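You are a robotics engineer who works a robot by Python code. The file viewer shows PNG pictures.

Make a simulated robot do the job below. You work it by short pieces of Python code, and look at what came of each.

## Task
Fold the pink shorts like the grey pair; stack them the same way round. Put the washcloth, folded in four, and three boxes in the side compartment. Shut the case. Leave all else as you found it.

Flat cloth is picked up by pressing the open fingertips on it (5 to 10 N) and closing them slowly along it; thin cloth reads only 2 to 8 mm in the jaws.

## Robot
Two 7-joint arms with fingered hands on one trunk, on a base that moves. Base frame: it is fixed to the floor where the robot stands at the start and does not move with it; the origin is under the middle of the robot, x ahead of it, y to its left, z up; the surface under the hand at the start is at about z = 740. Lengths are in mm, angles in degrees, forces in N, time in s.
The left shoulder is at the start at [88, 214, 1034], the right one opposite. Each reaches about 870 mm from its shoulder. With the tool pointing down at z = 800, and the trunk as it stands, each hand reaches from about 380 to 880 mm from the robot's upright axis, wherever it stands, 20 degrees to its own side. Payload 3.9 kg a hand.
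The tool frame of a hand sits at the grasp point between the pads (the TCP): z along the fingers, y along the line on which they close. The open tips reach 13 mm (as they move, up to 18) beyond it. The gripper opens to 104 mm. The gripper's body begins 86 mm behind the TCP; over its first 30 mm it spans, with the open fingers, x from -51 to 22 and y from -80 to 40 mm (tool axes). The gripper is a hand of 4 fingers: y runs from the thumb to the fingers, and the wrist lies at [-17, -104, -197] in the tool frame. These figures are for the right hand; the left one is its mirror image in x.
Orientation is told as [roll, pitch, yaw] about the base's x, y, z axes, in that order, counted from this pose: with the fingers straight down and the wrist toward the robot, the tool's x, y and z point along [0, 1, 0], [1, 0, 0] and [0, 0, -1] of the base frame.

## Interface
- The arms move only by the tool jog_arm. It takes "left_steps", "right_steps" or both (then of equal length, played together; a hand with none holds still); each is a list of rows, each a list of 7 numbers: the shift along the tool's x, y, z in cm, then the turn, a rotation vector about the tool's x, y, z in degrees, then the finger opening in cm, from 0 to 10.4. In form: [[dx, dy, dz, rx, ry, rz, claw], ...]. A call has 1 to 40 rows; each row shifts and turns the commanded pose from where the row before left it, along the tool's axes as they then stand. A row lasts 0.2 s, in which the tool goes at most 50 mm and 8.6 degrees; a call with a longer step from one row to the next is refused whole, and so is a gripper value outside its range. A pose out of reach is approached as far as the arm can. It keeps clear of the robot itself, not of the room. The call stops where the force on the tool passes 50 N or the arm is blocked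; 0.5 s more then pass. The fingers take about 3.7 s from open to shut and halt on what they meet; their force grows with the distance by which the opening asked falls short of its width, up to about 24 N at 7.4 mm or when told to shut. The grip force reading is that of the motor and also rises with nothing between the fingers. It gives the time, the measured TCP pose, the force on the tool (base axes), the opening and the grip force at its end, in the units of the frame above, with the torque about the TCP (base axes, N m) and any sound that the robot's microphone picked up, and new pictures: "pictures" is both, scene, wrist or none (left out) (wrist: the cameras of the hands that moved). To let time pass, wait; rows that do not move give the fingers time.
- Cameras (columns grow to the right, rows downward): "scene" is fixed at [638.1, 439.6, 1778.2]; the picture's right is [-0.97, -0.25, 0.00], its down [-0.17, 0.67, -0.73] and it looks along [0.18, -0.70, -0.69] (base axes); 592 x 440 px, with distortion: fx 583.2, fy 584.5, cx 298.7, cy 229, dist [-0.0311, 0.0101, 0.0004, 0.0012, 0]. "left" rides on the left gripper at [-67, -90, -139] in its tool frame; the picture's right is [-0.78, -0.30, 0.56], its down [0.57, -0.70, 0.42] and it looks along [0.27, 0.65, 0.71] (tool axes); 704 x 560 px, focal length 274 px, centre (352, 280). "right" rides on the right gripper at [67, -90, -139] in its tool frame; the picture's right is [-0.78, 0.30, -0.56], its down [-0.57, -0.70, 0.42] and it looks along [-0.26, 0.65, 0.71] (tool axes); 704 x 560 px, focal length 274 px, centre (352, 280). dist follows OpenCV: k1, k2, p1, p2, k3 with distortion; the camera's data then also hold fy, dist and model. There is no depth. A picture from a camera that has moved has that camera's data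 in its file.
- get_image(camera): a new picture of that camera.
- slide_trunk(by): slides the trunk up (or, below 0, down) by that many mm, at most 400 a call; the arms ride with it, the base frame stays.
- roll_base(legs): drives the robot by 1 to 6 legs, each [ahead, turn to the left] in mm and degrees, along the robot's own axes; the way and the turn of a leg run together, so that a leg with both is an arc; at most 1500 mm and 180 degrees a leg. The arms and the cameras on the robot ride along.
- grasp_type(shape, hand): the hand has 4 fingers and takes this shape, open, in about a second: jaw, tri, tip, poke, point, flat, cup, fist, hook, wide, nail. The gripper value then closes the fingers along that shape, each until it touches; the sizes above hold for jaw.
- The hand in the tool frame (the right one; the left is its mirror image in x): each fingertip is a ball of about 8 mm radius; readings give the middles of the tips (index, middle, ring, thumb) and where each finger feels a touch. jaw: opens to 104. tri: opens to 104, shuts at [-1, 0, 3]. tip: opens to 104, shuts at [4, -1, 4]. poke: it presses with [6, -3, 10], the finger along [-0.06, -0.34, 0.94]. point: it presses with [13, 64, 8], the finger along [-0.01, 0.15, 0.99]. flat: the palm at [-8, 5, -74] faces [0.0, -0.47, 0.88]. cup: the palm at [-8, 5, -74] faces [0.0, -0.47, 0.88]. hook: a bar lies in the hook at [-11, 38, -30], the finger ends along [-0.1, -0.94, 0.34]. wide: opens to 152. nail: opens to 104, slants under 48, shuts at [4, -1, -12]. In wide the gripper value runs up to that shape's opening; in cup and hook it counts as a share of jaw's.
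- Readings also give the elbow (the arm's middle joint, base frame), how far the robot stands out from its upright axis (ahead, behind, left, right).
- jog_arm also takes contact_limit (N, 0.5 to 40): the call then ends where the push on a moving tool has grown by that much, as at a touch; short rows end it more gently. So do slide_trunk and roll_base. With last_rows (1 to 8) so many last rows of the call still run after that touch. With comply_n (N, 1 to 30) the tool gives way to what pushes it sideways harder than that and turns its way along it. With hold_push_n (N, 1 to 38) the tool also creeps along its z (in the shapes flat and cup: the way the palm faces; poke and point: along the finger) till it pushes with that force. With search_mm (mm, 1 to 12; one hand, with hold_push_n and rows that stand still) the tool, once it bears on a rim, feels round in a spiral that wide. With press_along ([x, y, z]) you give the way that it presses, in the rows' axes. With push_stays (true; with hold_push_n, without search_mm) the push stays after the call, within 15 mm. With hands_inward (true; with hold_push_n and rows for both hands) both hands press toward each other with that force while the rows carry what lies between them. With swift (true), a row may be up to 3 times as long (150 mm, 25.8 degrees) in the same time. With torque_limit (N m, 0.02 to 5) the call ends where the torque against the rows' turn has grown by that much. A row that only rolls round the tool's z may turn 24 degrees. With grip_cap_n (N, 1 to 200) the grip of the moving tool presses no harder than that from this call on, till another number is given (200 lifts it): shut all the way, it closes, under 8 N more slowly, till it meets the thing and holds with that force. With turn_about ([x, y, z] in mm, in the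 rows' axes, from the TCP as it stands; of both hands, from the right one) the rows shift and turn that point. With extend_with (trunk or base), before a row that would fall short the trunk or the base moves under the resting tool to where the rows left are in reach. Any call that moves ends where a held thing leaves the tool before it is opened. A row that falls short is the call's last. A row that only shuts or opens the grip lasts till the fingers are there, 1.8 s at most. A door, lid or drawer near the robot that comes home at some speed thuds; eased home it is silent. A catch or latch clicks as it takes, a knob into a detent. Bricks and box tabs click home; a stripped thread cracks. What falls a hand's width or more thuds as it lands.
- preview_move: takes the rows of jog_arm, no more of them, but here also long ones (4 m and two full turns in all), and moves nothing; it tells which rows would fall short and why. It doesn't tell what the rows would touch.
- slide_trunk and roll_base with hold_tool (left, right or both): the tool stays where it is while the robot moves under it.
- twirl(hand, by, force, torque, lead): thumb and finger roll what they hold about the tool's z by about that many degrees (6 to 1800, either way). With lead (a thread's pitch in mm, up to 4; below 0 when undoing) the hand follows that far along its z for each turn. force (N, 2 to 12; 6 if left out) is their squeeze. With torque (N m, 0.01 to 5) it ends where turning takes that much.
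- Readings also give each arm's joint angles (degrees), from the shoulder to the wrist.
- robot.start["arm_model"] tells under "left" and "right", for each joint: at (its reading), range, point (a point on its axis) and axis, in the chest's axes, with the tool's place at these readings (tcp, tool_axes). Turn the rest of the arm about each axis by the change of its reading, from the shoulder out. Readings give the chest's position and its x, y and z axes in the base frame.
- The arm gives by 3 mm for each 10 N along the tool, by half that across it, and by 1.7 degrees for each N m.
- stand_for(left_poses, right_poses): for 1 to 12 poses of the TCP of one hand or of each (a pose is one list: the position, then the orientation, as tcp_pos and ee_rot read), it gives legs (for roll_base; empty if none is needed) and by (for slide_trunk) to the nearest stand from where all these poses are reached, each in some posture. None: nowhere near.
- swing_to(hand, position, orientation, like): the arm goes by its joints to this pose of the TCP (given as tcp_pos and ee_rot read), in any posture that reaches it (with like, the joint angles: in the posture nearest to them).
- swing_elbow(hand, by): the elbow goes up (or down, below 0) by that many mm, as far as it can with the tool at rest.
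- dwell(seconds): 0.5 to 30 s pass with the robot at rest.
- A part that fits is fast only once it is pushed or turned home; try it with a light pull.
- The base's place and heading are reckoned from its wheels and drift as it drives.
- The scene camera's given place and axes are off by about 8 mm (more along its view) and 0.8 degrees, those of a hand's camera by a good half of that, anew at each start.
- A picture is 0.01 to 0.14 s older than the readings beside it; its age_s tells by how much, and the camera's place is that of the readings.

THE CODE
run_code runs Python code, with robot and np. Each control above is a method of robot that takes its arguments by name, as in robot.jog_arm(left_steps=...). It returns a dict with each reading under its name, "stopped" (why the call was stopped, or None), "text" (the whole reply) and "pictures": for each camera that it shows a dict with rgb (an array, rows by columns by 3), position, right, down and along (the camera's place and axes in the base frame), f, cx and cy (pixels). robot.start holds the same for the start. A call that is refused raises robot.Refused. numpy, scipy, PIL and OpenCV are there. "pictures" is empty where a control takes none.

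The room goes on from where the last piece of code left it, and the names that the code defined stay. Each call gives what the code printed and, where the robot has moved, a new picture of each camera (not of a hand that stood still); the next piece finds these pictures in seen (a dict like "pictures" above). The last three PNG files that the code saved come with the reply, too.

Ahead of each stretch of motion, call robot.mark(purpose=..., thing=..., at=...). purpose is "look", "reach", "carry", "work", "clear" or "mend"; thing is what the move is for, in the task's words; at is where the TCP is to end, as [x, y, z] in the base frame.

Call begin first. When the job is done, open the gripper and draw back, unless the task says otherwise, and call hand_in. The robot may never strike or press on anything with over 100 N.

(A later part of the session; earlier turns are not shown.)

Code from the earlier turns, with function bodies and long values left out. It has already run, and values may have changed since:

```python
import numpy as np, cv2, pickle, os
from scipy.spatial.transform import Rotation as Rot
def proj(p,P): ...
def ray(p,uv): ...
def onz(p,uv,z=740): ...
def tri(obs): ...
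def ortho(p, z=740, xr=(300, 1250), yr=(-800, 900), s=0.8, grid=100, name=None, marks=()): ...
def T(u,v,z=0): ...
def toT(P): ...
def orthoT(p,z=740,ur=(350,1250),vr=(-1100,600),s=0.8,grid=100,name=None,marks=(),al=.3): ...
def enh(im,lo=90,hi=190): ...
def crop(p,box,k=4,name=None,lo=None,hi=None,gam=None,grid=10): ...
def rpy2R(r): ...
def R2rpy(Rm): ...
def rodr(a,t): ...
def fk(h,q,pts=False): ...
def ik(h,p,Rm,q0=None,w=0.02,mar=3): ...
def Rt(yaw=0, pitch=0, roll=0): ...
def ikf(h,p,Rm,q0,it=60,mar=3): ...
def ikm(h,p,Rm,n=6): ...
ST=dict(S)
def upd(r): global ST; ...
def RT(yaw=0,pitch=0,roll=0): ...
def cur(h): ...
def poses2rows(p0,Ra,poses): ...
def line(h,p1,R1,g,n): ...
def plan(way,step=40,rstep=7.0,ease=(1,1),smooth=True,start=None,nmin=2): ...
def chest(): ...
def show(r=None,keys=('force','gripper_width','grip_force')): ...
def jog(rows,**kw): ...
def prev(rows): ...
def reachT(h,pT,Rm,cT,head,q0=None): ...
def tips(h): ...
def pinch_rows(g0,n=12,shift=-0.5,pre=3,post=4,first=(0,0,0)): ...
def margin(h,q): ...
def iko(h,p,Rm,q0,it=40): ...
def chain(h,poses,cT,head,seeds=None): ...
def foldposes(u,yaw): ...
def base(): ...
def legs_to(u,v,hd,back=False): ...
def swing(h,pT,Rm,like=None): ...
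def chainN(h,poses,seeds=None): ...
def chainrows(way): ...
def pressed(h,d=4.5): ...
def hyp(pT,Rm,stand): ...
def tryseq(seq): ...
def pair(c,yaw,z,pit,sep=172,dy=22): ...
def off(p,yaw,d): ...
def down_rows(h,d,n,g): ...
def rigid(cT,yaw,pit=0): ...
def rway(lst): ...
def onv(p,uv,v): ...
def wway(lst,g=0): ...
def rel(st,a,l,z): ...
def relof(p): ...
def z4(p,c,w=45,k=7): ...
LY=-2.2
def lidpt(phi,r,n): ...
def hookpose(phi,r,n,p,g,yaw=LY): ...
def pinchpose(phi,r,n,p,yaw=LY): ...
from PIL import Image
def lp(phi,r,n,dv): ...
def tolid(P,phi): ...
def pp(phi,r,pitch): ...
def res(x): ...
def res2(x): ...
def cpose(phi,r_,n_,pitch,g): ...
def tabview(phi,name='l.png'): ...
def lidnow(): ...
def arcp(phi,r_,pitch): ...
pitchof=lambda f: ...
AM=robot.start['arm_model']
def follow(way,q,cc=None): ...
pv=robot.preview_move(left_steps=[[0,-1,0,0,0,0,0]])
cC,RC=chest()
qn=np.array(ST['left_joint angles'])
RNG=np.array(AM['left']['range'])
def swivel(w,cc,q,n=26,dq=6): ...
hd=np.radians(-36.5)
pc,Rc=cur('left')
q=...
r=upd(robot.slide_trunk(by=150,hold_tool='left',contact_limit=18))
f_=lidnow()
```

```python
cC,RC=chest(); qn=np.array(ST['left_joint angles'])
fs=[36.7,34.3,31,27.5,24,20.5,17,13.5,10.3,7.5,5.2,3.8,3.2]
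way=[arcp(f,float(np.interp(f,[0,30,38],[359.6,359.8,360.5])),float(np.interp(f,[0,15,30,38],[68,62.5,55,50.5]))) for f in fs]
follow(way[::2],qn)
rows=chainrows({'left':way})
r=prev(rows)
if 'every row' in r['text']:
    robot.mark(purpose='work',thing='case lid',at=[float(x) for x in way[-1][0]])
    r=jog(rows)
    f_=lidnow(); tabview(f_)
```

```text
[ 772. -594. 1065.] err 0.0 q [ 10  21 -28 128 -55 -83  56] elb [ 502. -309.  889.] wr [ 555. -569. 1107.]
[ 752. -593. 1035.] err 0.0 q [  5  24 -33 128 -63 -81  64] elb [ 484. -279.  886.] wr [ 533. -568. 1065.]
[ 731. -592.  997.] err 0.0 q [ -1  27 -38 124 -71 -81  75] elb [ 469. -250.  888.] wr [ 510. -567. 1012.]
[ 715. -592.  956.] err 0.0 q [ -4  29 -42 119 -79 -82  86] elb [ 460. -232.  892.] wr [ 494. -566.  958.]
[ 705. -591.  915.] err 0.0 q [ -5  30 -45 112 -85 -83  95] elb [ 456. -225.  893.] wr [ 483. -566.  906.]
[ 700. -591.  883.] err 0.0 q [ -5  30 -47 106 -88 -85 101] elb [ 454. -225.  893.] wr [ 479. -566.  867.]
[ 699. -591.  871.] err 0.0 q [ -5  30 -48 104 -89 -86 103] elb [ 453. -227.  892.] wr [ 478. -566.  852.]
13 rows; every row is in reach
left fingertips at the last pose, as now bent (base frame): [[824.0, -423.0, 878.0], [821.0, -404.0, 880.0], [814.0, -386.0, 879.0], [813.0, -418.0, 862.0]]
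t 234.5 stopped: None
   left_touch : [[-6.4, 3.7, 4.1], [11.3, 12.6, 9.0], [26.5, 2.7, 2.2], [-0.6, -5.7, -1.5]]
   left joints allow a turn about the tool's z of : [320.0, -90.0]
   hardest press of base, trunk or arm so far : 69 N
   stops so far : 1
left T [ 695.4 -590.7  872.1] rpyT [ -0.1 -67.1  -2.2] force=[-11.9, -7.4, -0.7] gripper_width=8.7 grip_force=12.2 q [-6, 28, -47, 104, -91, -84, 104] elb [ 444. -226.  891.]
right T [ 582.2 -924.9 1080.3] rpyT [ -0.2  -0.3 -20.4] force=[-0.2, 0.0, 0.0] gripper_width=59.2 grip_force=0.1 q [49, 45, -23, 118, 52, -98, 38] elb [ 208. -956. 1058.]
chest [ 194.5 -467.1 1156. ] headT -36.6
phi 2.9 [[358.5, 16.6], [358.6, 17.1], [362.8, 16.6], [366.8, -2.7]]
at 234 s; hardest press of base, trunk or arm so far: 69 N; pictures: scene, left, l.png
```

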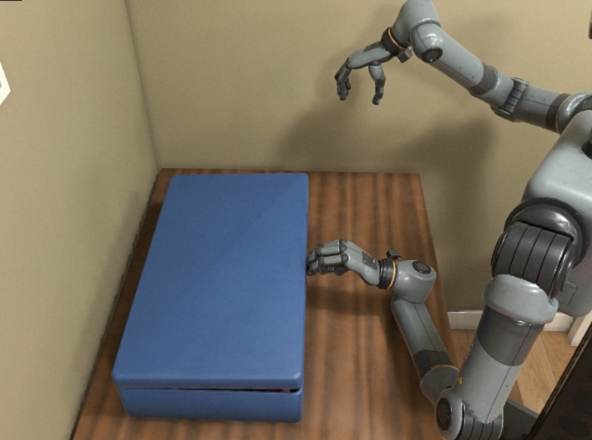

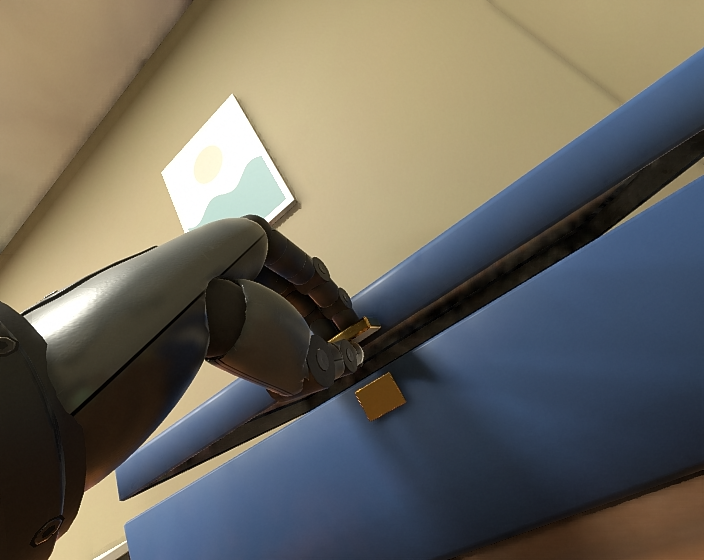

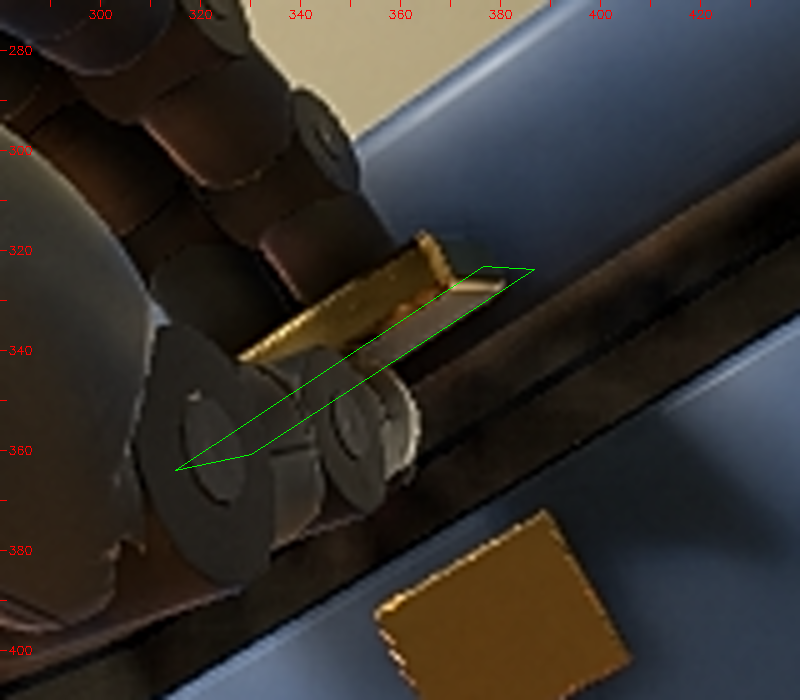

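```python
pc,Rc=cur('left')
fs=[2.4,1.7,1.1,0.5,0,-0.5,-1.0,-1.5]
way=[arcp(f,362.6,67.5) for f in fs]
print([np.round(toT(w[0]),1).tolist() for w in way])
rows=chainrows({'left':way})
r=prev(rows)
if 'every row' in r['text']:
    robot.mark(purpose='work',thing='case lid',at=[float(x) for x in way[4][0]])
    r=jog(rows,contact_limit=16)
    f_=lidnow(); tabview(f_); print(r['text'])
```

```text
[[695.5, -591.0, 865.9], [695.3, -591.0, 861.5], [695.1, -591.0, 857.7], [695.0, -591.0, 853.9], [694.9, -591.0, 850.7], [694.9, -591.0, 847.5], [694.8, -591.0, 844.4], [694.9, -591.0, 841.2]]
8 rows; every row is in reach
left fingertips at the last pose, as now bent (base frame): [[822.0, -424.0, 847.0], [818.0, -405.0, 848.0], [811.0, -387.0, 847.0], [811.0, -418.0, 828.0]]
t 236.9 stopped: stopped in row 8 (left hand): the arm was blocked (forearm on something outside); the commanded pose is now the measured one
   left_touch : [[-6.5, 4.3, 4.7], [10.4, 11.9, 9.3], [26.6, 4.1, 1.9], [-0.8, -7.2, -0.8]]
   left joints allow a turn about the tool's z of : [320.0, -90.0]
   the left forearm leant on something, up to 61 N : 
   hardest press of base, trunk or arm so far : 69 N
   stops so far : 2
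   stopped in row 8 (left hand) : the arm was blocked (forearm on something outside); the commanded pose is now the measured one
left T [ 693.9 -591.   854. ] rpyT [ -4.6 -68.    2.3] force=[-7.0, -3.9, -0.7] gripper_width=8.0 grip_force=12.7 q [-6, 27, -47, 98, -92, -86, 109] elb [ 443. -234.  889.]
right T [ 580.6 -921.5 1081.7] rpyT [ -0.3  -0.5 -20.3] force=[-0.3, 0.1, -0.1] gripper_width=59.2 grip_force=0.1 q [49, 45, -24, 118, 51, -98, 38] elb [ 208. -955. 1058.]
chest [ 191.5 -464.2 1157.1] headT -36.4
phi 0.05 [[358.8, 16.6], [358.8, 17.6], [361.4, 14.7], [366.3, -3.3]]
t: 236.9
left_tcp_pos: [809.1, -419.8, 854.0]
left_ee_rot: [-4.6, -68.0, 15.3]
left_force: [-7.0, -3.9, -0.7]
left_ft_torque: [0.01, -0.32, 0.6]
left_gripper_width: 8.0
left_grip_force: 12.7
left_shape: jaw
left_fingertips: [[-8.4, 9.6, 3.2], [10.6, 11.0, 2.7], [29.9, 7.9, 1.2], [0.0, -11.5, 3.6]]
left_touch: [[-6.5, 4.3, 4.7], [10.4, 11.9, 9.3], [26.6, 4.1, 1.9], [-0.8, -7.2, -0.8]]
left_joint angles: [-5.5, 26.9, -47.4, 98.3, -92.4, -85.5, 108.6]
left_elbow: [484.0, -128.0, 889.1]
right_tcp_pos: [773.0, -767.3, 1081.7]
right_ee_rot: [-0.3, -0.5, -7.3]
right_force: [-0.3, 0.1, -0.1]
right_ft_torque: [-0.03, -0.05, -0.01]
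right_gripper_width: 59.2
right_grip_force: 0.1
right_shape: jaw
right_fingertips: [[10.2, 37.1, 3.9], [-10.5, 37.9, 3.8], [-33.3, 38.5, -0.7], [0.6, -39.0, 3.3]]
right_joint angles: [49.2, 45.4, -23.5, 118.0, 51.3, -98.2, 38.1]
right_elbow: [418.0, -884.0, 1057.9]
left joints allow a turn about the tool's z of: [320.0, -90.0]
the left forearm leant on something, up to 61 N
trunk travel left (down, up): [-610.0, 330.0]
robot x, y, heading: [295.4, -406.5, -23.4]
stands out: [650.0, 240.0, 410.0, 460.0]
chest position: [291.0, -409.2, 1157.1]
chest axes: [[0.9175, -0.3976, 0.0045], [0.3976, 0.9175, 0.0002], [-0.0042, 0.0016, 1.0]]
hardest press of base, trunk or arm so far: 69 N
stops so far: 2
stopped in row 8 (left hand): the arm was blocked (forearm on something outside); the commanded pose is now the measured one
at 237 s; hardest press of base, trunk or arm so far: 69 N; pictures: scene, right, left, l.png
```

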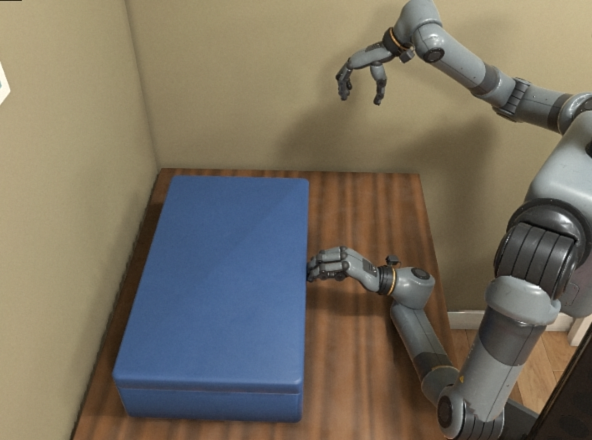

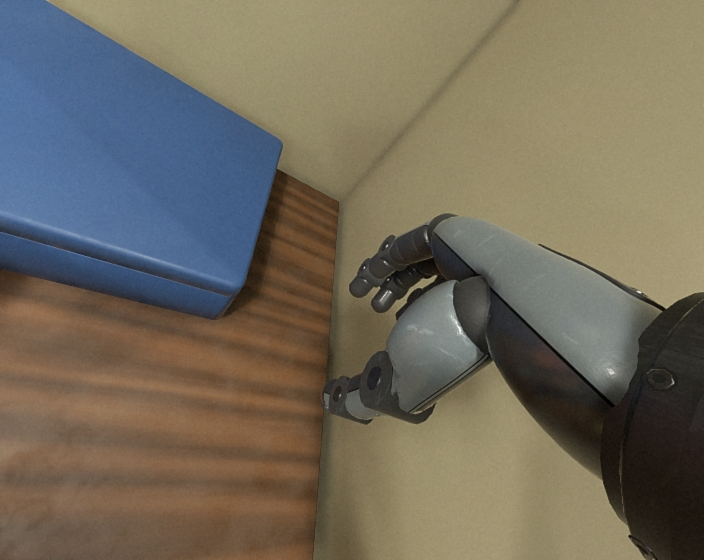

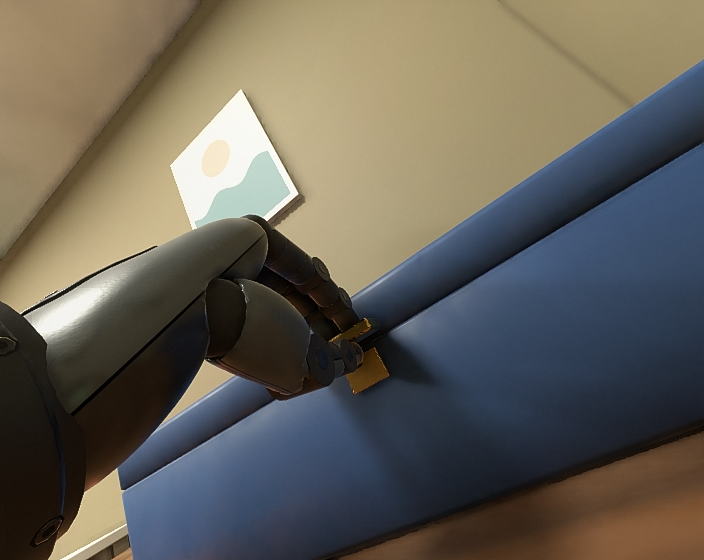

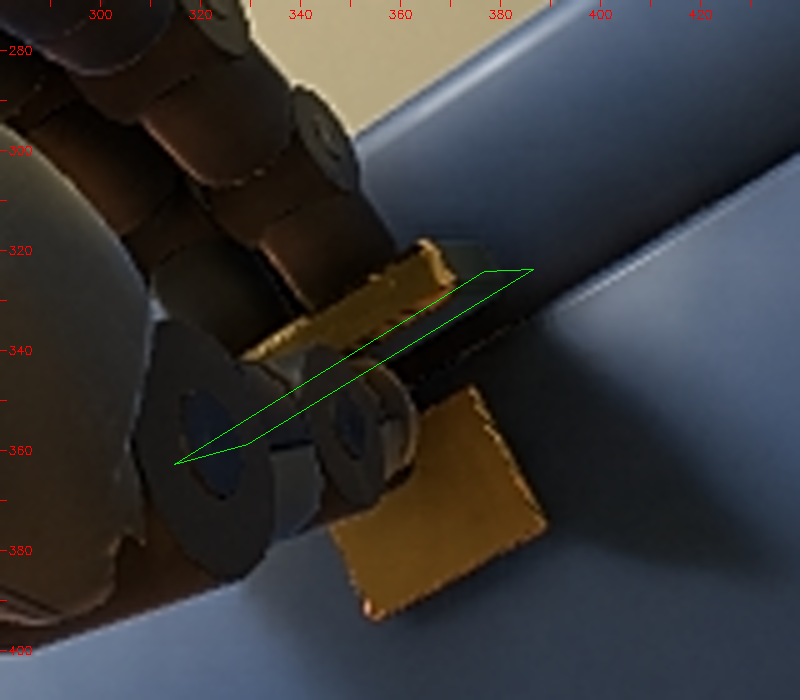

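```python
crop(seen['right'],(0,200,280,330),4,'r.png'); crop(seen['scene'],(100,360,320,430),5,'s.png')
cC,RC=chest(); qn=np.array(ST['left_joint angles'])
seq=[(690,855,64.5,14),(682,857,59.5,19.5),(671,866,53,22),(668,884,45.5,18),(678,903,37.5,13),(700,912,29.5,8),(722,909,23,3),(735,901,19,0),(738,896,18,0)]
way=[(T(u_,-591,z_),RT(LY,p_),g_) for u_,z_,p_,g_ in seq]
follow(way,qn)
for w in way: print(np.round(toT(w[0]+w[1]@np.array([0,w[2]/2+7.5,4]))),np.round(toT(w[0]+w[1]@np.array([0,-w[2]/2-7.5,3]))))
rows=chainrows({'left':way}); print(np.round(rows['left_steps'],1))
r=prev(chainrows({'left':way+[(T(738,-591,875),RT(LY,18),0)]}))
o=swivel(way[-1],cC,qn); print([(np.round(x[0]).tolist(),round(x[1])) for x in o[::3] if x[1]>0])
```

```text
[ 690. -591.  855.] err 0.0 q [ -7  27 -47 102 -90 -84 104] elb [ 435. -228.  889.] wr [ 468. -566.  845.]
[ 682. -591.  857.] err 0.0 q [ -8  26 -47 106 -86 -83 100] elb [ 425. -226.  888.] wr [ 460. -566.  867.]
[ 671. -591.  866.] err 0.0 q [-10  25 -47 112 -81 -82  93] elb [ 413. -226.  887.] wr [ 452. -566.  901.]
[ 668. -591.  884.] err 0.0 q [-11  22 -46 119 -73 -82  83] elb [ 405. -233.  883.] wr [ 455. -566.  947.]
[ 678. -591.  903.] err 0.0 q [ -9  19 -43 124 -63 -84  72] elb [ 406. -252.  878.] wr [ 476. -566.  995.]
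[ 700. -591.  912.] err 0.0 q [ -4  16 -37 126 -52 -87  63] elb [ 417. -278.  873.] wr [ 513. -567. 1032.]
[ 722. -591.  909.] err 0.0 q [ -1  13 -31 125 -43 -90  57] elb [ 430. -298.  873.] wr [ 550. -568. 1049.]
[ 735. -591.  901.] err 0.0 q [  1  12 -28 124 -38 -90  55] elb [ 436. -308.  873.] wr [ 573. -568. 1053.]
[ 738. -591.  896.] err 0.0 q [  1  12 -27 123 -36 -90  55] elb [ 437. -309.  873.] wr [ 579. -568. 1051.]
[ 700. -591.  866.] [ 686. -591.  841.]
[ 694. -591.  870.] [ 676. -591.  841.]
[ 685. -592.  878.] [ 662. -591.  849.]
[ 682. -592.  893.] [ 659. -591.  870.]
[ 692. -592.  908.] [ 669. -591.  892.]
[ 712. -591.  914.] [ 691. -591.  904.]
[ 732. -591.  909.] [ 715. -591.  903.]
[ 743. -591.  900.] [ 729. -591.  896.]
[ 746. -591.  895.] [ 732. -591.  891.]
[[-0.  -0.1 -0.4  3.6  0.5  1.7  1.4]
 [-0.  -0.2 -0.8  5.   0.  -0.   2. ]
 [-0.   0.2 -1.4  6.5  0.   0.   2.2]
 [-0.   1.3 -1.3  7.5 -0.   0.   1.8]
 [ 0.   2.1 -0.6  8.  -0.  -0.   1.3]
 [ 0.1  2.3  0.6  8.   0.   0.   0.8]
 [ 0.1  1.8  1.3  6.5 -0.  -0.   0.3]
 [ 0.   0.9  1.2  4.   0.   0.   0. ]
 [ 0.   0.1  0.6  1.  -0.   0.   0. ]]
10 rows; every row is in reach
left fingertips at the last pose, as now bent (base frame): [[866.0, -417.0, 872.0], [864.0, -398.0, 873.0], [857.0, -380.0, 874.0], [845.0, -413.0, 866.0]]
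[([322.0, -411.0, 886.0], 4), ([363.0, -370.0, 871.0], 16), ([408.0, -331.0, 868.0], 22), ([469.0, -287.0, 884.0], 20), ([514.0, -260.0, 907.0], 17), ([554.0, -241.0, 939.0], 15), ([589.0, -229.0, 978.0], 13), ([618.0, -224.0, 1020.0], 13), ([640.0, -225.0, 1061.0], 11), ([655.0, -232.0, 1101.0], 10), ([665.0, -241.0, 1137.0], 9), ([670.0, -253.0, 1170.0], 8)]
at 237 s; hardest press of base, trunk or arm so far: 69 N; pictures: scene, r.png, s.png
```

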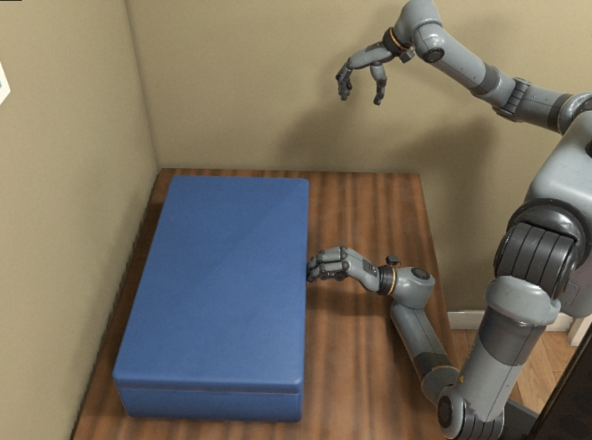

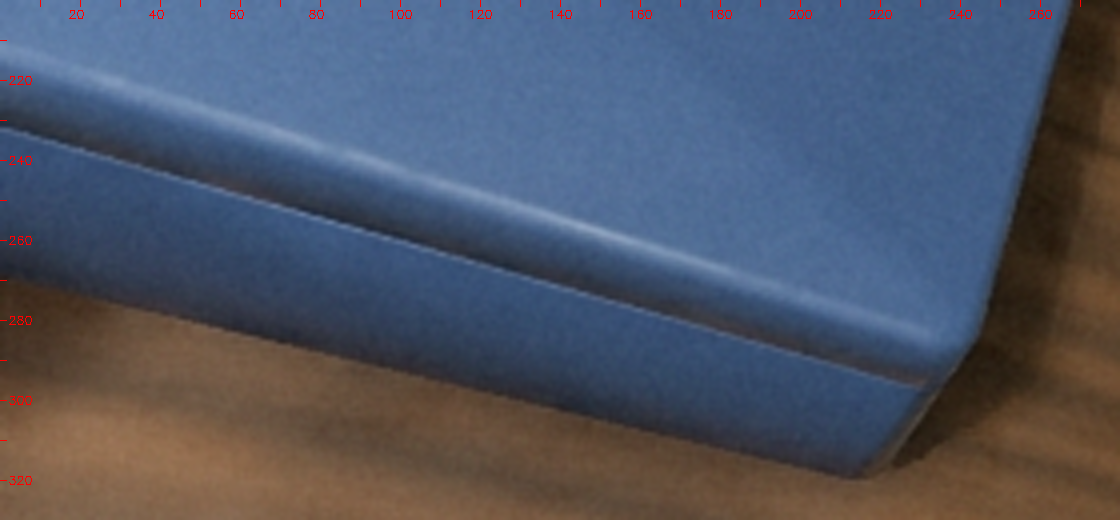

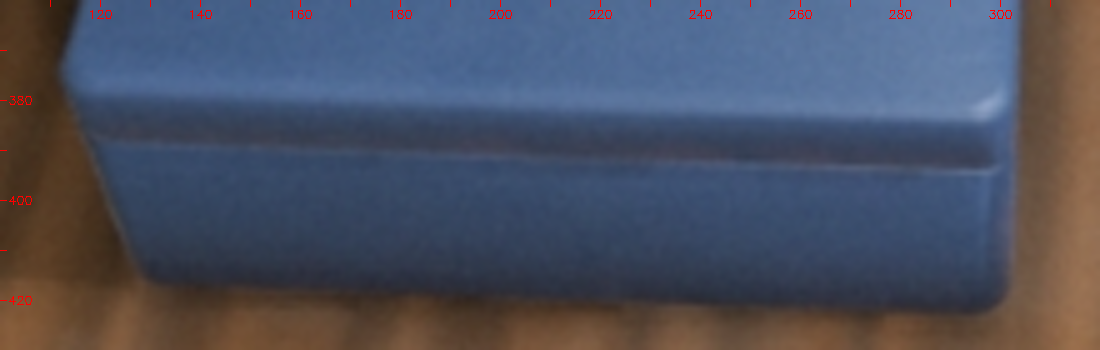

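```python
robot.mark(purpose='reach',thing='case lid',at=[float(x) for x in way[-1][0]])
r=jog(rows,grip_cap_n=200)
print(tips('left'), ST['chest axes'])
```

```text
t 239.2 stopped: None
   left_touch : [None, None, None, [-3.9, -6.8, 9.8]]
   left joints allow a turn about the tool's z of : [290.0, -50.0]
   the left forearm leant on something, up to 43 N : 
   hardest press of base, trunk or arm so far : 69 N
   stops so far : 2
left T [ 740.1 -593.2  895.7] rpyT [  0.  -17.8  -2.2] force=[-1.4, -1.3, 2.5] gripper_width=0.0 grip_force=13.6 q [2, 13, -27, 124, -36, -91, 55] elb [ 444. -310.  873.]
right T [ 583.5 -923.8 1080.1] rpyT [ -0.2  -0.3 -20.3] force=[-0.1, 0.1, 0.0] gripper_width=59.2 grip_force=0.0 q [49, 45, -24, 118, 51, -98, 38] elb [ 208. -955. 1059.]
chest [ 195.  -466.8 1157. ] headT -36.5
[[ 747.23619613 -600.47463556  893.97371485]
 [ 745.39537245 -583.29130482  893.90653669]
 [ 745.81339945 -563.49275878  897.2625504 ]
 [ 734.64928518 -592.48556301  889.94204117]] [[0.9174, -0.3981, 0.0003], [0.3981, 0.9174, 0.0003], [-0.0004, -0.0002, 1.0]]
at 239 s; hardest press of base, trunk or arm so far: 69 N; pictures: scene, right, left
```

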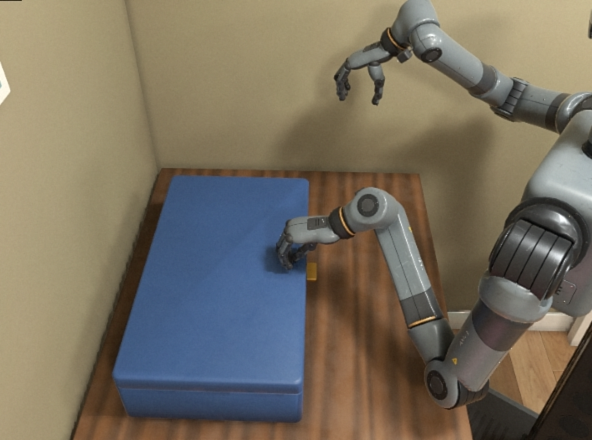

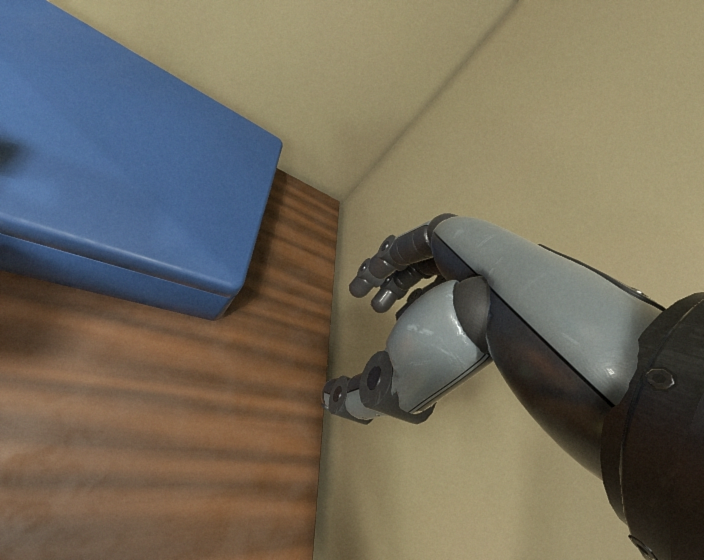

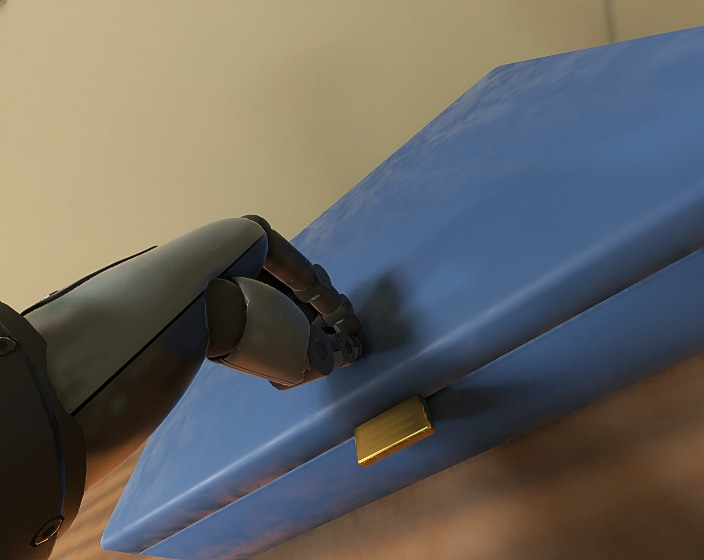

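```python
before=robot.get_image(camera='right')['pictures']['right']
pc,Rc=cur('left')
way=[(pc+np.array([0,0,-d]),Rc,0) for d in (2,4.5,7,9.5,12,14,16,18)]
rows=chainrows({'left':way})
robot.mark(purpose='work',thing='case lid',at=[float(x) for x in way[4][0]])
r=jog(rows,contact_limit=28)
print(tips('left')); print(r['text'][-900:])
```

```text
t 241.3 stopped: None
   left joints allow a turn about the tool's z of : [290.0, -50.0]
   hardest press of base, trunk or arm so far : 69 N
   stops so far : 2
left T [ 739.1 -592.7  890.4] rpyT [ -0.2 -19.   -2.1] force=[-1.9, 0.7, 25.0] gripper_width=0.0 grip_force=24.3 q [1, 13, -28, 123, -37, -89, 57] elb [ 439. -305.  873.]
right T [ 580.9 -923.2 1080.8] rpyT [ -0.2  -0.4 -20.3] force=[-0.1, 0.2, -0.1] gripper_width=59.2 grip_force=0.0 q [49, 45, -24, 118, 51, -98, 38] elb [ 208. -955. 1058.]
chest [ 192.4 -465.9 1157.2] headT -36.5
[[ 746.27062219 -599.93699886  888.85179636]
 [ 745.69873322 -581.50132986  889.0948016 ]
 [ 744.75749297 -562.94296898  891.9585942 ]
 [ 740.47733667 -592.00686604  890.53727442]]
1.3, 0.3]]
left_joint angles: [0.6, 13.2, -27.7, 122.8, -37.0, -88.9, 56.7]
left_elbow: [495.9, -198.1, 872.9]
right_tcp_pos: [773.7, -768.9, 1080.8]
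right_ee_rot: [-0.2, -0.4, -7.3]
right_force: [-0.1, 0.2, -0.1]
right_ft_torque: [-0.03, 0.0, -0.01]
right_gripper_width: 59.2
right_grip_force: 0.0
right_shape: jaw
right_fingertips: [[10.2, 37.1, 3.9], [-10.5, 37.9, 3.8], [-33.3, 38.5, -0.7], [0.6, -39.0, 3.3]]
right_joint angles: [49.1, 45.4, -23.5, 118.1, 51.3, -98.2, 38.2]
right_elbow: [418.0, -883.9, 1057.9]
left joints allow a turn about the tool's z of: [290.0, -50.0]
trunk travel left (down, up): [-610.0, 330.0]
robot x, y, heading: [295.4, -406.5, -23.5]
stands out: [660.0, 240.0, 340.0, 460.0]
chest position: [292.3, -410.7, 1157.2]
chest axes: [[0.9174, -0.398, 0.0029], [0.398, 0.9174, 0.0012], [-0.0031, 0.0, 1.0]]
hardest press of base, trunk or arm so far: 69 N
stops so far: 2
at 241 s; hardest press of base, trunk or arm so far: 69 N; pictures: scene, left
```

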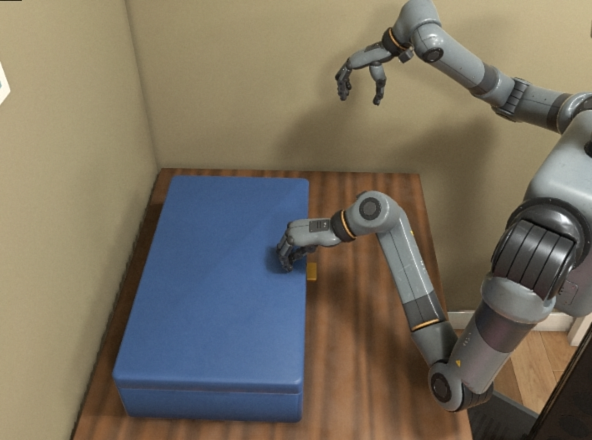

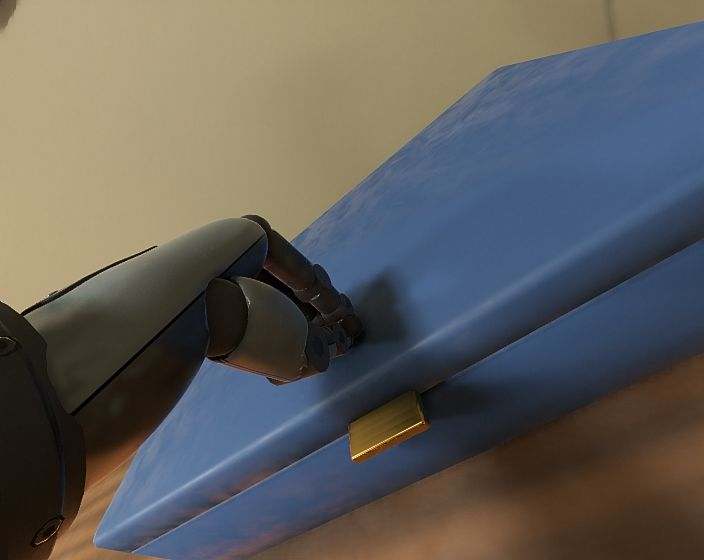

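```python
import os,glob
print(sorted(glob.glob('*'),key=os.path.getmtime)[-14:])
old=np.array(Image.open('l.png').convert('RGB'))
Image.fromarray((255*np.clip(old/140.,0,1)**0.55).astype(np.uint8)).save('l_enh.png')
now=robot.get_image(camera='left')['pictures']['left']
crop(now,(400,220,704,440),4,'ln.png',gam=0.6)
sc=np.mean([robot.get_image(camera='scene')['pictures']['scene']['rgb'].astype(float) for _ in range(4)],0)
crop({'rgb':sc.astype(np.uint8)},(105,365,315,425),6,'s.png',gam=0.7)
for x in (125,160,200,240,280,294): print(x,np.round(sc[372:400,x-2:x+3].mean((1,2))).astype(int).tolist())
```

```text
['o_right.png', 'g745.png', 'g755.png', 'g765.png', 'c.png', 'a.png', 'b.png', 'now_scene.png', 'now_left.png', 'now_right.png', 'l.png', 'r.png', 's.png', 'pics']
125 [102, 103, 106, 109, 110, 107, 100, 90, 81, 76, 72, 69, 68, 68, 69, 71, 79, 82, 78, 77, 77, 77, 76, 75, 74, 72, 71, 70]
160 [104, 107, 108, 110, 113, 115, 113, 108, 96, 85, 79, 75, 71, 69, 68, 68, 70, 76, 81, 76, 76, 76, 77, 77, 76, 76, 75, 75]
200 [106, 106, 107, 108, 110, 113, 116, 116, 113, 103, 91, 83, 79, 74, 71, 70, 70, 72, 78, 86, 80, 78, 80, 82, 82, 80, 79, 78]
240 [115, 115, 115, 116, 116, 118, 120, 123, 124, 121, 111, 96, 87, 82, 77, 73, 71, 71, 72, 75, 89, 91, 87, 86, 86, 87, 86, 85]
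280 [127, 127, 127, 126, 126, 126, 127, 128, 131, 133, 132, 122, 102, 88, 84, 79, 75, 72, 72, 71, 75, 88, 88, 83, 85, 88, 89, 88]
294 [132, 131, 131, 132, 133, 134, 135, 135, 140, 148, 145, 137, 113, 96, 88, 84, 79, 75, 73, 72, 72, 82, 110, 97, 95, 96, 95, 94]
at 241 s; hardest press of base, trunk or arm so far: 69 N; pictures: l_enh.png, ln.png, s.png
```

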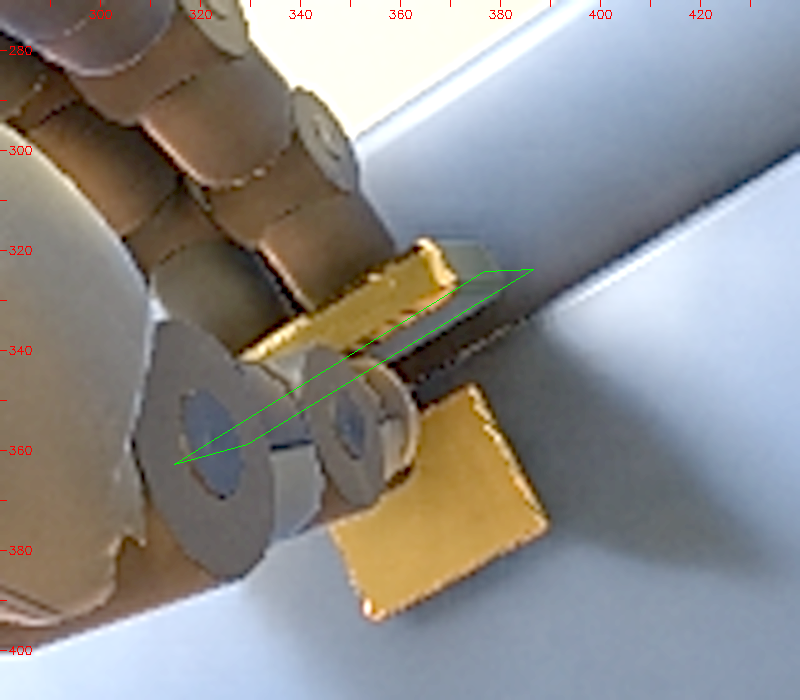

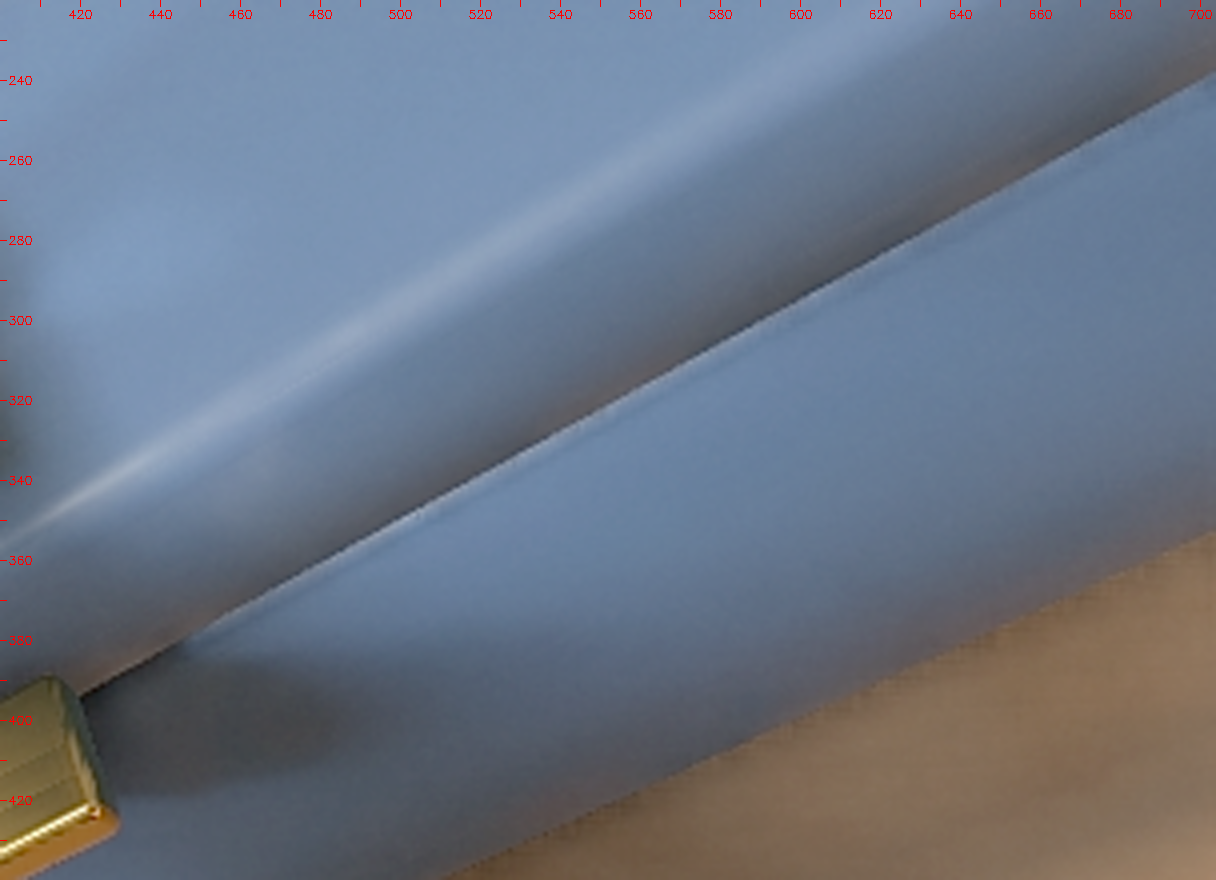

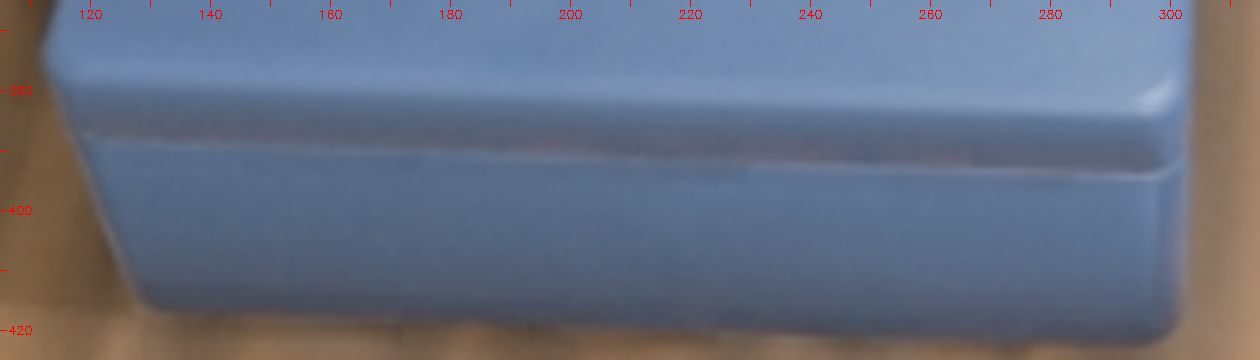

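```python
fl=sorted(glob.glob('pics/*'),key=os.path.getmtime); print(len(fl),fl[-30:])
```

```text
698 ['pics/012_right.json', 'pics/020_right.png', 'pics/140_scene.json', 'pics/232_scene.json', 'pics/268_left.json', 'pics/181_scene.json', 'pics/092_right.json', 'pics/139_scene.json', 'pics/133_right.png', 'pics/026_left.png', 'pics/171_right.json', 'pics/166_right.png', 'pics/010_right.png', 'pics/176_right.json', 'pics/035_scene.png', 'pics/001_scene.json', 'pics/119_left.json', 'pics/168_right.png', 'pics/255_left.json', 'pics/046_right.json', 'pics/134_right.png', 'pics/268_left.png', 'pics/252_left.png', 'pics/000_right.json', 'pics/194_right.png', 'pics/126_right.png', 'pics/134_left.json', 'pics/274_left.png', 'pics/031_right.json', 'pics/092_scene.json']
at 241 s; hardest press of base, trunk or arm so far: 69 N; pictures: none, as the robot has not moved
```

```python
L=sorted(glob.glob('pics/*_left.png'))[-8:]
sheet=np.vstack([np.hstack([cv2.putText(cv2.resize(np.array(Image.open(f).convert('RGB')),None,fx=.45,fy=.45),f[5:8],(5,20),0,.7,(255,0,0),2) for f in L[i:i+4]]) for i in (0,4)])
Image.fromarray(sheet).save('sheet.png'); print(L)
```

```text
['pics/261_left.png', 'pics/262_left.png', 'pics/265_left.png', 'pics/266_left.png', 'pics/268_left.png', 'pics/270_left.png', 'pics/273_left.png', 'pics/274_left.png']
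at 241 s; hardest press of base, trunk or arm so far: 69 N; pictures: sheet.png
```

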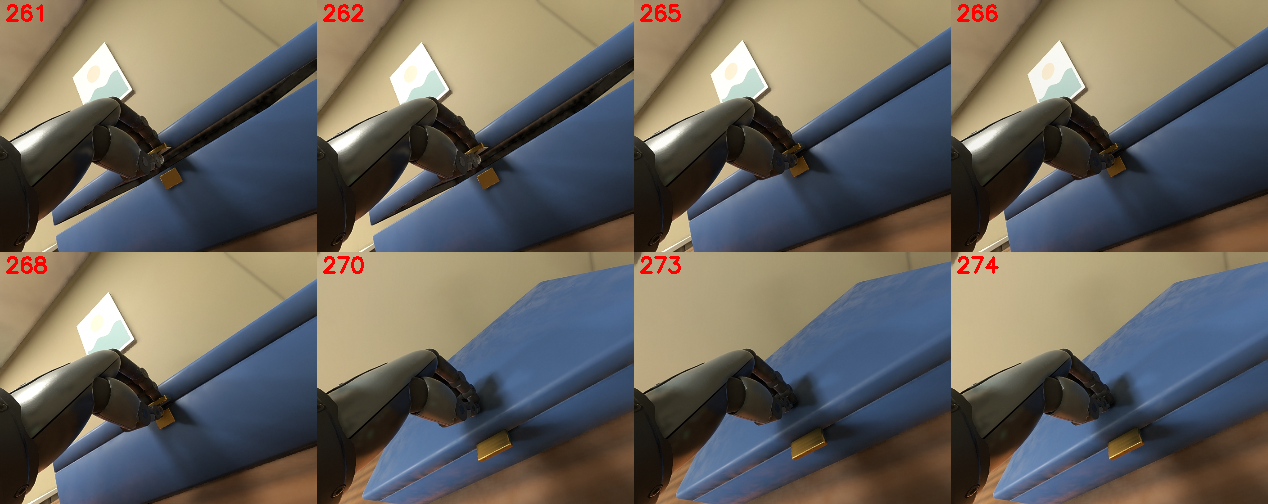

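```python
A1={'rgb':np.array(Image.open('pics/262_left.png').convert('RGB'))}; A2={'rgb':np.array(Image.open('pics/266_left.png').convert('RGB'))}
a=np.hstack([crop(x,(600,40,704,230),5,gam=.5) for x in (A1,A2)]); Image.fromarray(a).save('a.png')
b=np.hstack([crop(x,(105,420,205,545),6,gam=.5) for x in (A1,A2)]); Image.fromarray(b).save('b.png')
```

```text
at 241 s; hardest press of base, trunk or arm so far: 69 N; pictures: a.png, b.png
```

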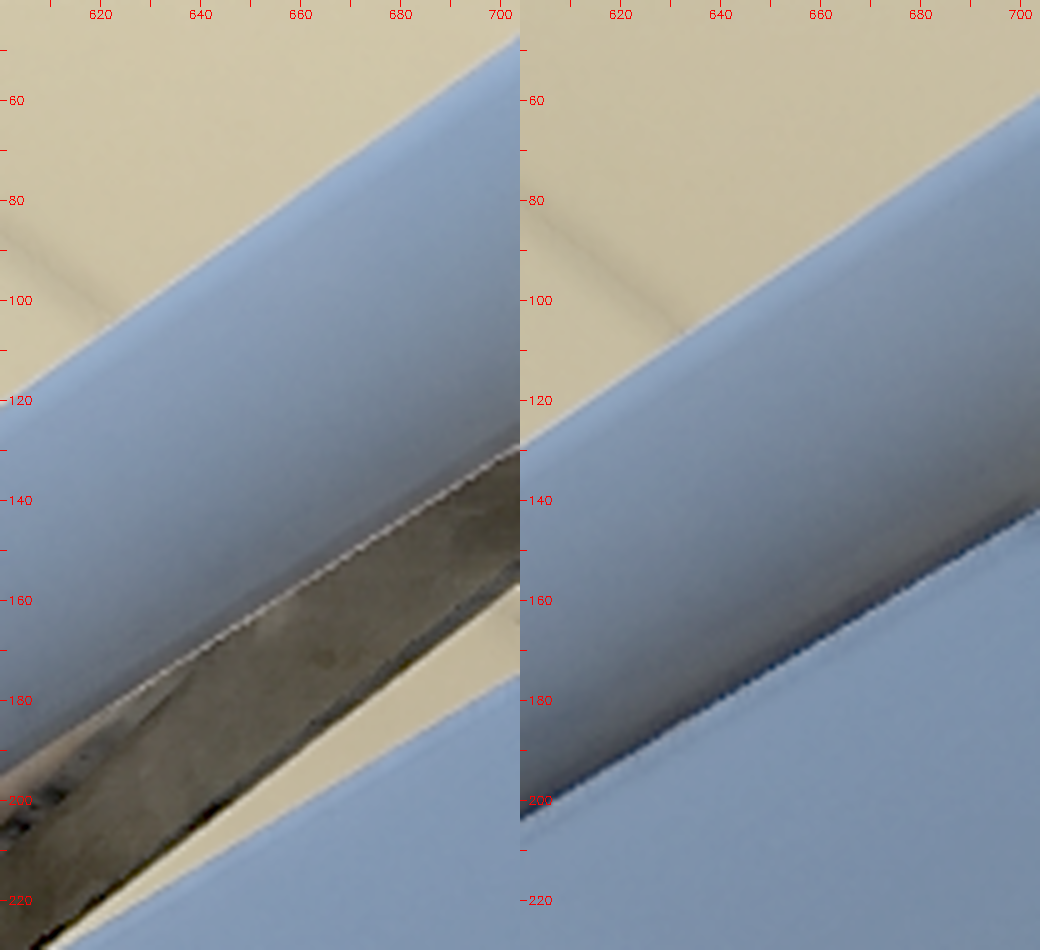

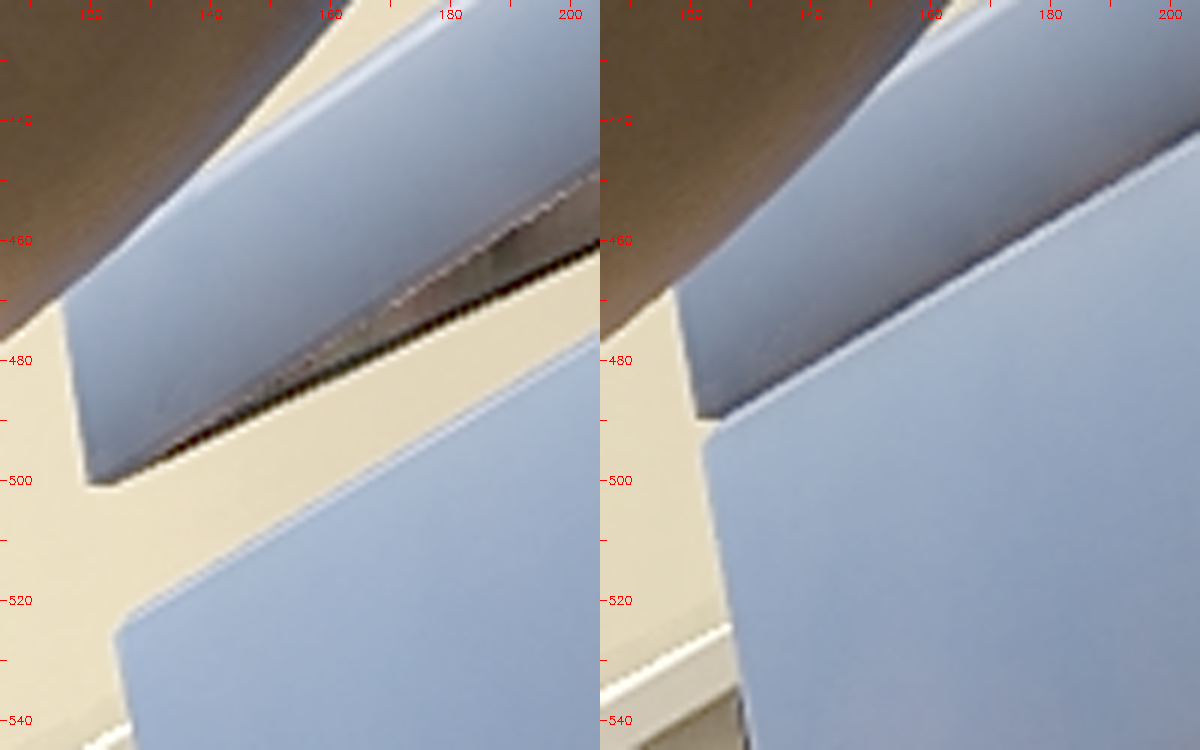

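```python
cC,RC=chest(); qn=np.array(ST['left_joint angles'])
pc,Rc=cur('left')
way=[(T(739,-594,915),RT(LY,19),6),(T(728,-612,975),RT(-10,22),35),(T(700,-650,1030),RT(-22,25),62)]
rows=plan({'left':way},step=24,rstep=5)
print(np.round(rows['left_steps'],1))
follow(plan.poses['left'],qn)
r=prev(rows)
```

```text
[[-0.   0.3 -0.7  0.   0.1  0.   0.2]
 [-0.1  0.5 -1.5  0.   0.1  0.1  0.6]
 [-0.2  0.5 -1.6 -0.7 -0.6  1.7  1.3]
 [-0.4  0.3 -1.4 -0.7 -0.7  1.8  2. ]
 [-0.5  0.2 -1.4 -0.7 -0.7  1.8  2.7]
 [-0.6  0.2 -1.4 -0.7 -0.7  1.8  3.4]
 [-0.8  0.2 -1.5 -0.8 -1.1  2.7  4.1]
 [-1.   0.1 -1.5 -0.8 -1.3  2.9  4.8]
 [-1.3  0.1 -1.5 -0.8 -1.3  2.9  5.5]
 [-1.   0.1 -1.  -0.5 -0.9  2.   6. ]
 [-0.5  0.1 -0.4 -0.2 -0.4  0.9  6.2]]
[ 739. -593.  898.] err 0.0 q [  1  13 -28 123 -37 -90  56] elb [ 440. -307.  874.] wr [ 577. -570. 1050.]
[ 739. -594.  914.] err 0.0 q [  3  12 -27 124 -36 -92  54] elb [ 447. -316.  875.] wr [ 577. -571. 1066.]
[ 738. -596.  931.] err 0.0 q [  5  13 -27 126 -35 -93  52] elb [ 453. -319.  876.] wr [ 575. -568. 1080.]
[ 736. -600.  945.] err 0.0 q [  6  13 -27 128 -35 -94  50] elb [ 458. -323.  877.] wr [ 572. -566. 1093.]
[ 732. -605.  959.] err 0.0 q [  7  13 -27 129 -34 -95  48] elb [ 464. -327.  879.] wr [ 568. -566. 1104.]
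[ 729. -611.  973.] err 0.0 q [  9  13 -27 130 -33 -96  46] elb [ 469. -333.  880.] wr [ 564. -566. 1116.]
[ 724. -618.  987.] err 0.0 q [ 10  13 -28 132 -32 -96  44] elb [ 475. -337.  882.] wr [ 560. -564. 1128.]
[ 717. -627. 1001.] err 0.0 q [ 12  13 -28 133 -30 -96  42] elb [ 481. -344.  884.] wr [ 554. -563. 1140.]
[ 709. -638. 1016.] err 0.0 q [ 14  12 -29 134 -29 -97  40] elb [ 487. -353.  887.] wr [ 548. -565. 1152.]
[ 703. -646. 1026.] err 0.0 q [ 15  12 -29 134 -28 -98  38] elb [ 492. -360.  889.] wr [ 544. -567. 1160.]
[ 700. -650. 1030.] err 0.0 q [ 16  12 -30 135 -27 -98  38] elb [ 493. -363.  890.] wr [ 542. -568. 1164.]
11 rows; every row is in reach
left fingertips at the last pose, as now bent (base frame): [[839.0, -484.0, 1014.0], [840.0, -466.0, 1015.0], [841.0, -447.0, 1017.0], [834.0, -475.0, 1016.0]]
at 241 s; hardest press of base, trunk or arm so far: 69 N; pictures: scene
```

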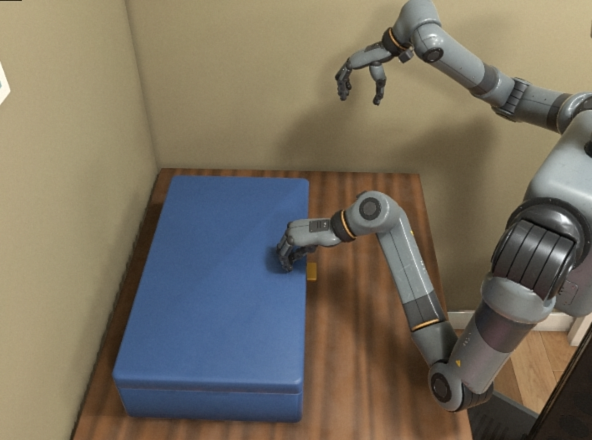

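```python
st={'left':(T(740,-593,878),RT(LY,17.8),0)}
way=[(T(739,-594,910),RT(LY,18),2),(T(728,-612,975),RT(-10,22),33),(T(700,-650,1030),RT(-22,25),62)]
rows=plan({'left':way},step=24,rstep=5,start=st)
r=prev(rows)
if 'every row' in r['text']:
    robot.mark(purpose='clear',thing='case lid',at=[float(x) for x in way[-1][0]])
    r=jog(rows)
    sc=robot.get_image(camera='scene')['pictures']['scene']
    crop(sc,(105,365,315,425),6,'s.png',gam=0.7)
    first=np.array(Image.open(sorted(glob.glob('pics/*_scene.png'))[0]).convert('RGB'))
    Image.fromarray(cv2.resize(np.hstack([first,sc['rgb']]),None,fx=1.5,fy=1.5)).save('cmp.png')
```

```text
11 rows; every row is in reach
left fingertips at the last pose, as now bent (base frame): [[835.0, -484.0, 1026.0], [837.0, -466.0, 1027.0], [838.0, -447.0, 1029.0], [830.0, -475.0, 1028.0]]
t 244.5 stopped: None
   left joints allow a turn about the tool's z of : [280.0, -50.0]
   hardest press of base, trunk or arm so far : 69 N
   stops so far : 2
left T [ 701.3 -650.5 1027.7] rpyT [  0.1 -25.  -21.9] force=[-1.1, -1.0, -0.8] gripper_width=60.5 grip_force=0.0 q [16, 11, -30, 135, -28, -98, 38] elb [ 493. -364.  888.]
right T [ 584.2 -924.1 1079.4] rpyT [ -0.2  -0.3 -20.3] force=[-0.1, 0.1, -0.1] gripper_width=59.2 grip_force=0.1 q [49, 45, -24, 118, 51, -98, 38] elb [ 208. -955. 1058.]
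chest [ 195.8 -466.9 1156.7] headT -36.5
at 245 s; hardest press of base, trunk or arm so far: 69 N; pictures: scene, right, left, s.png, cmp.png
```

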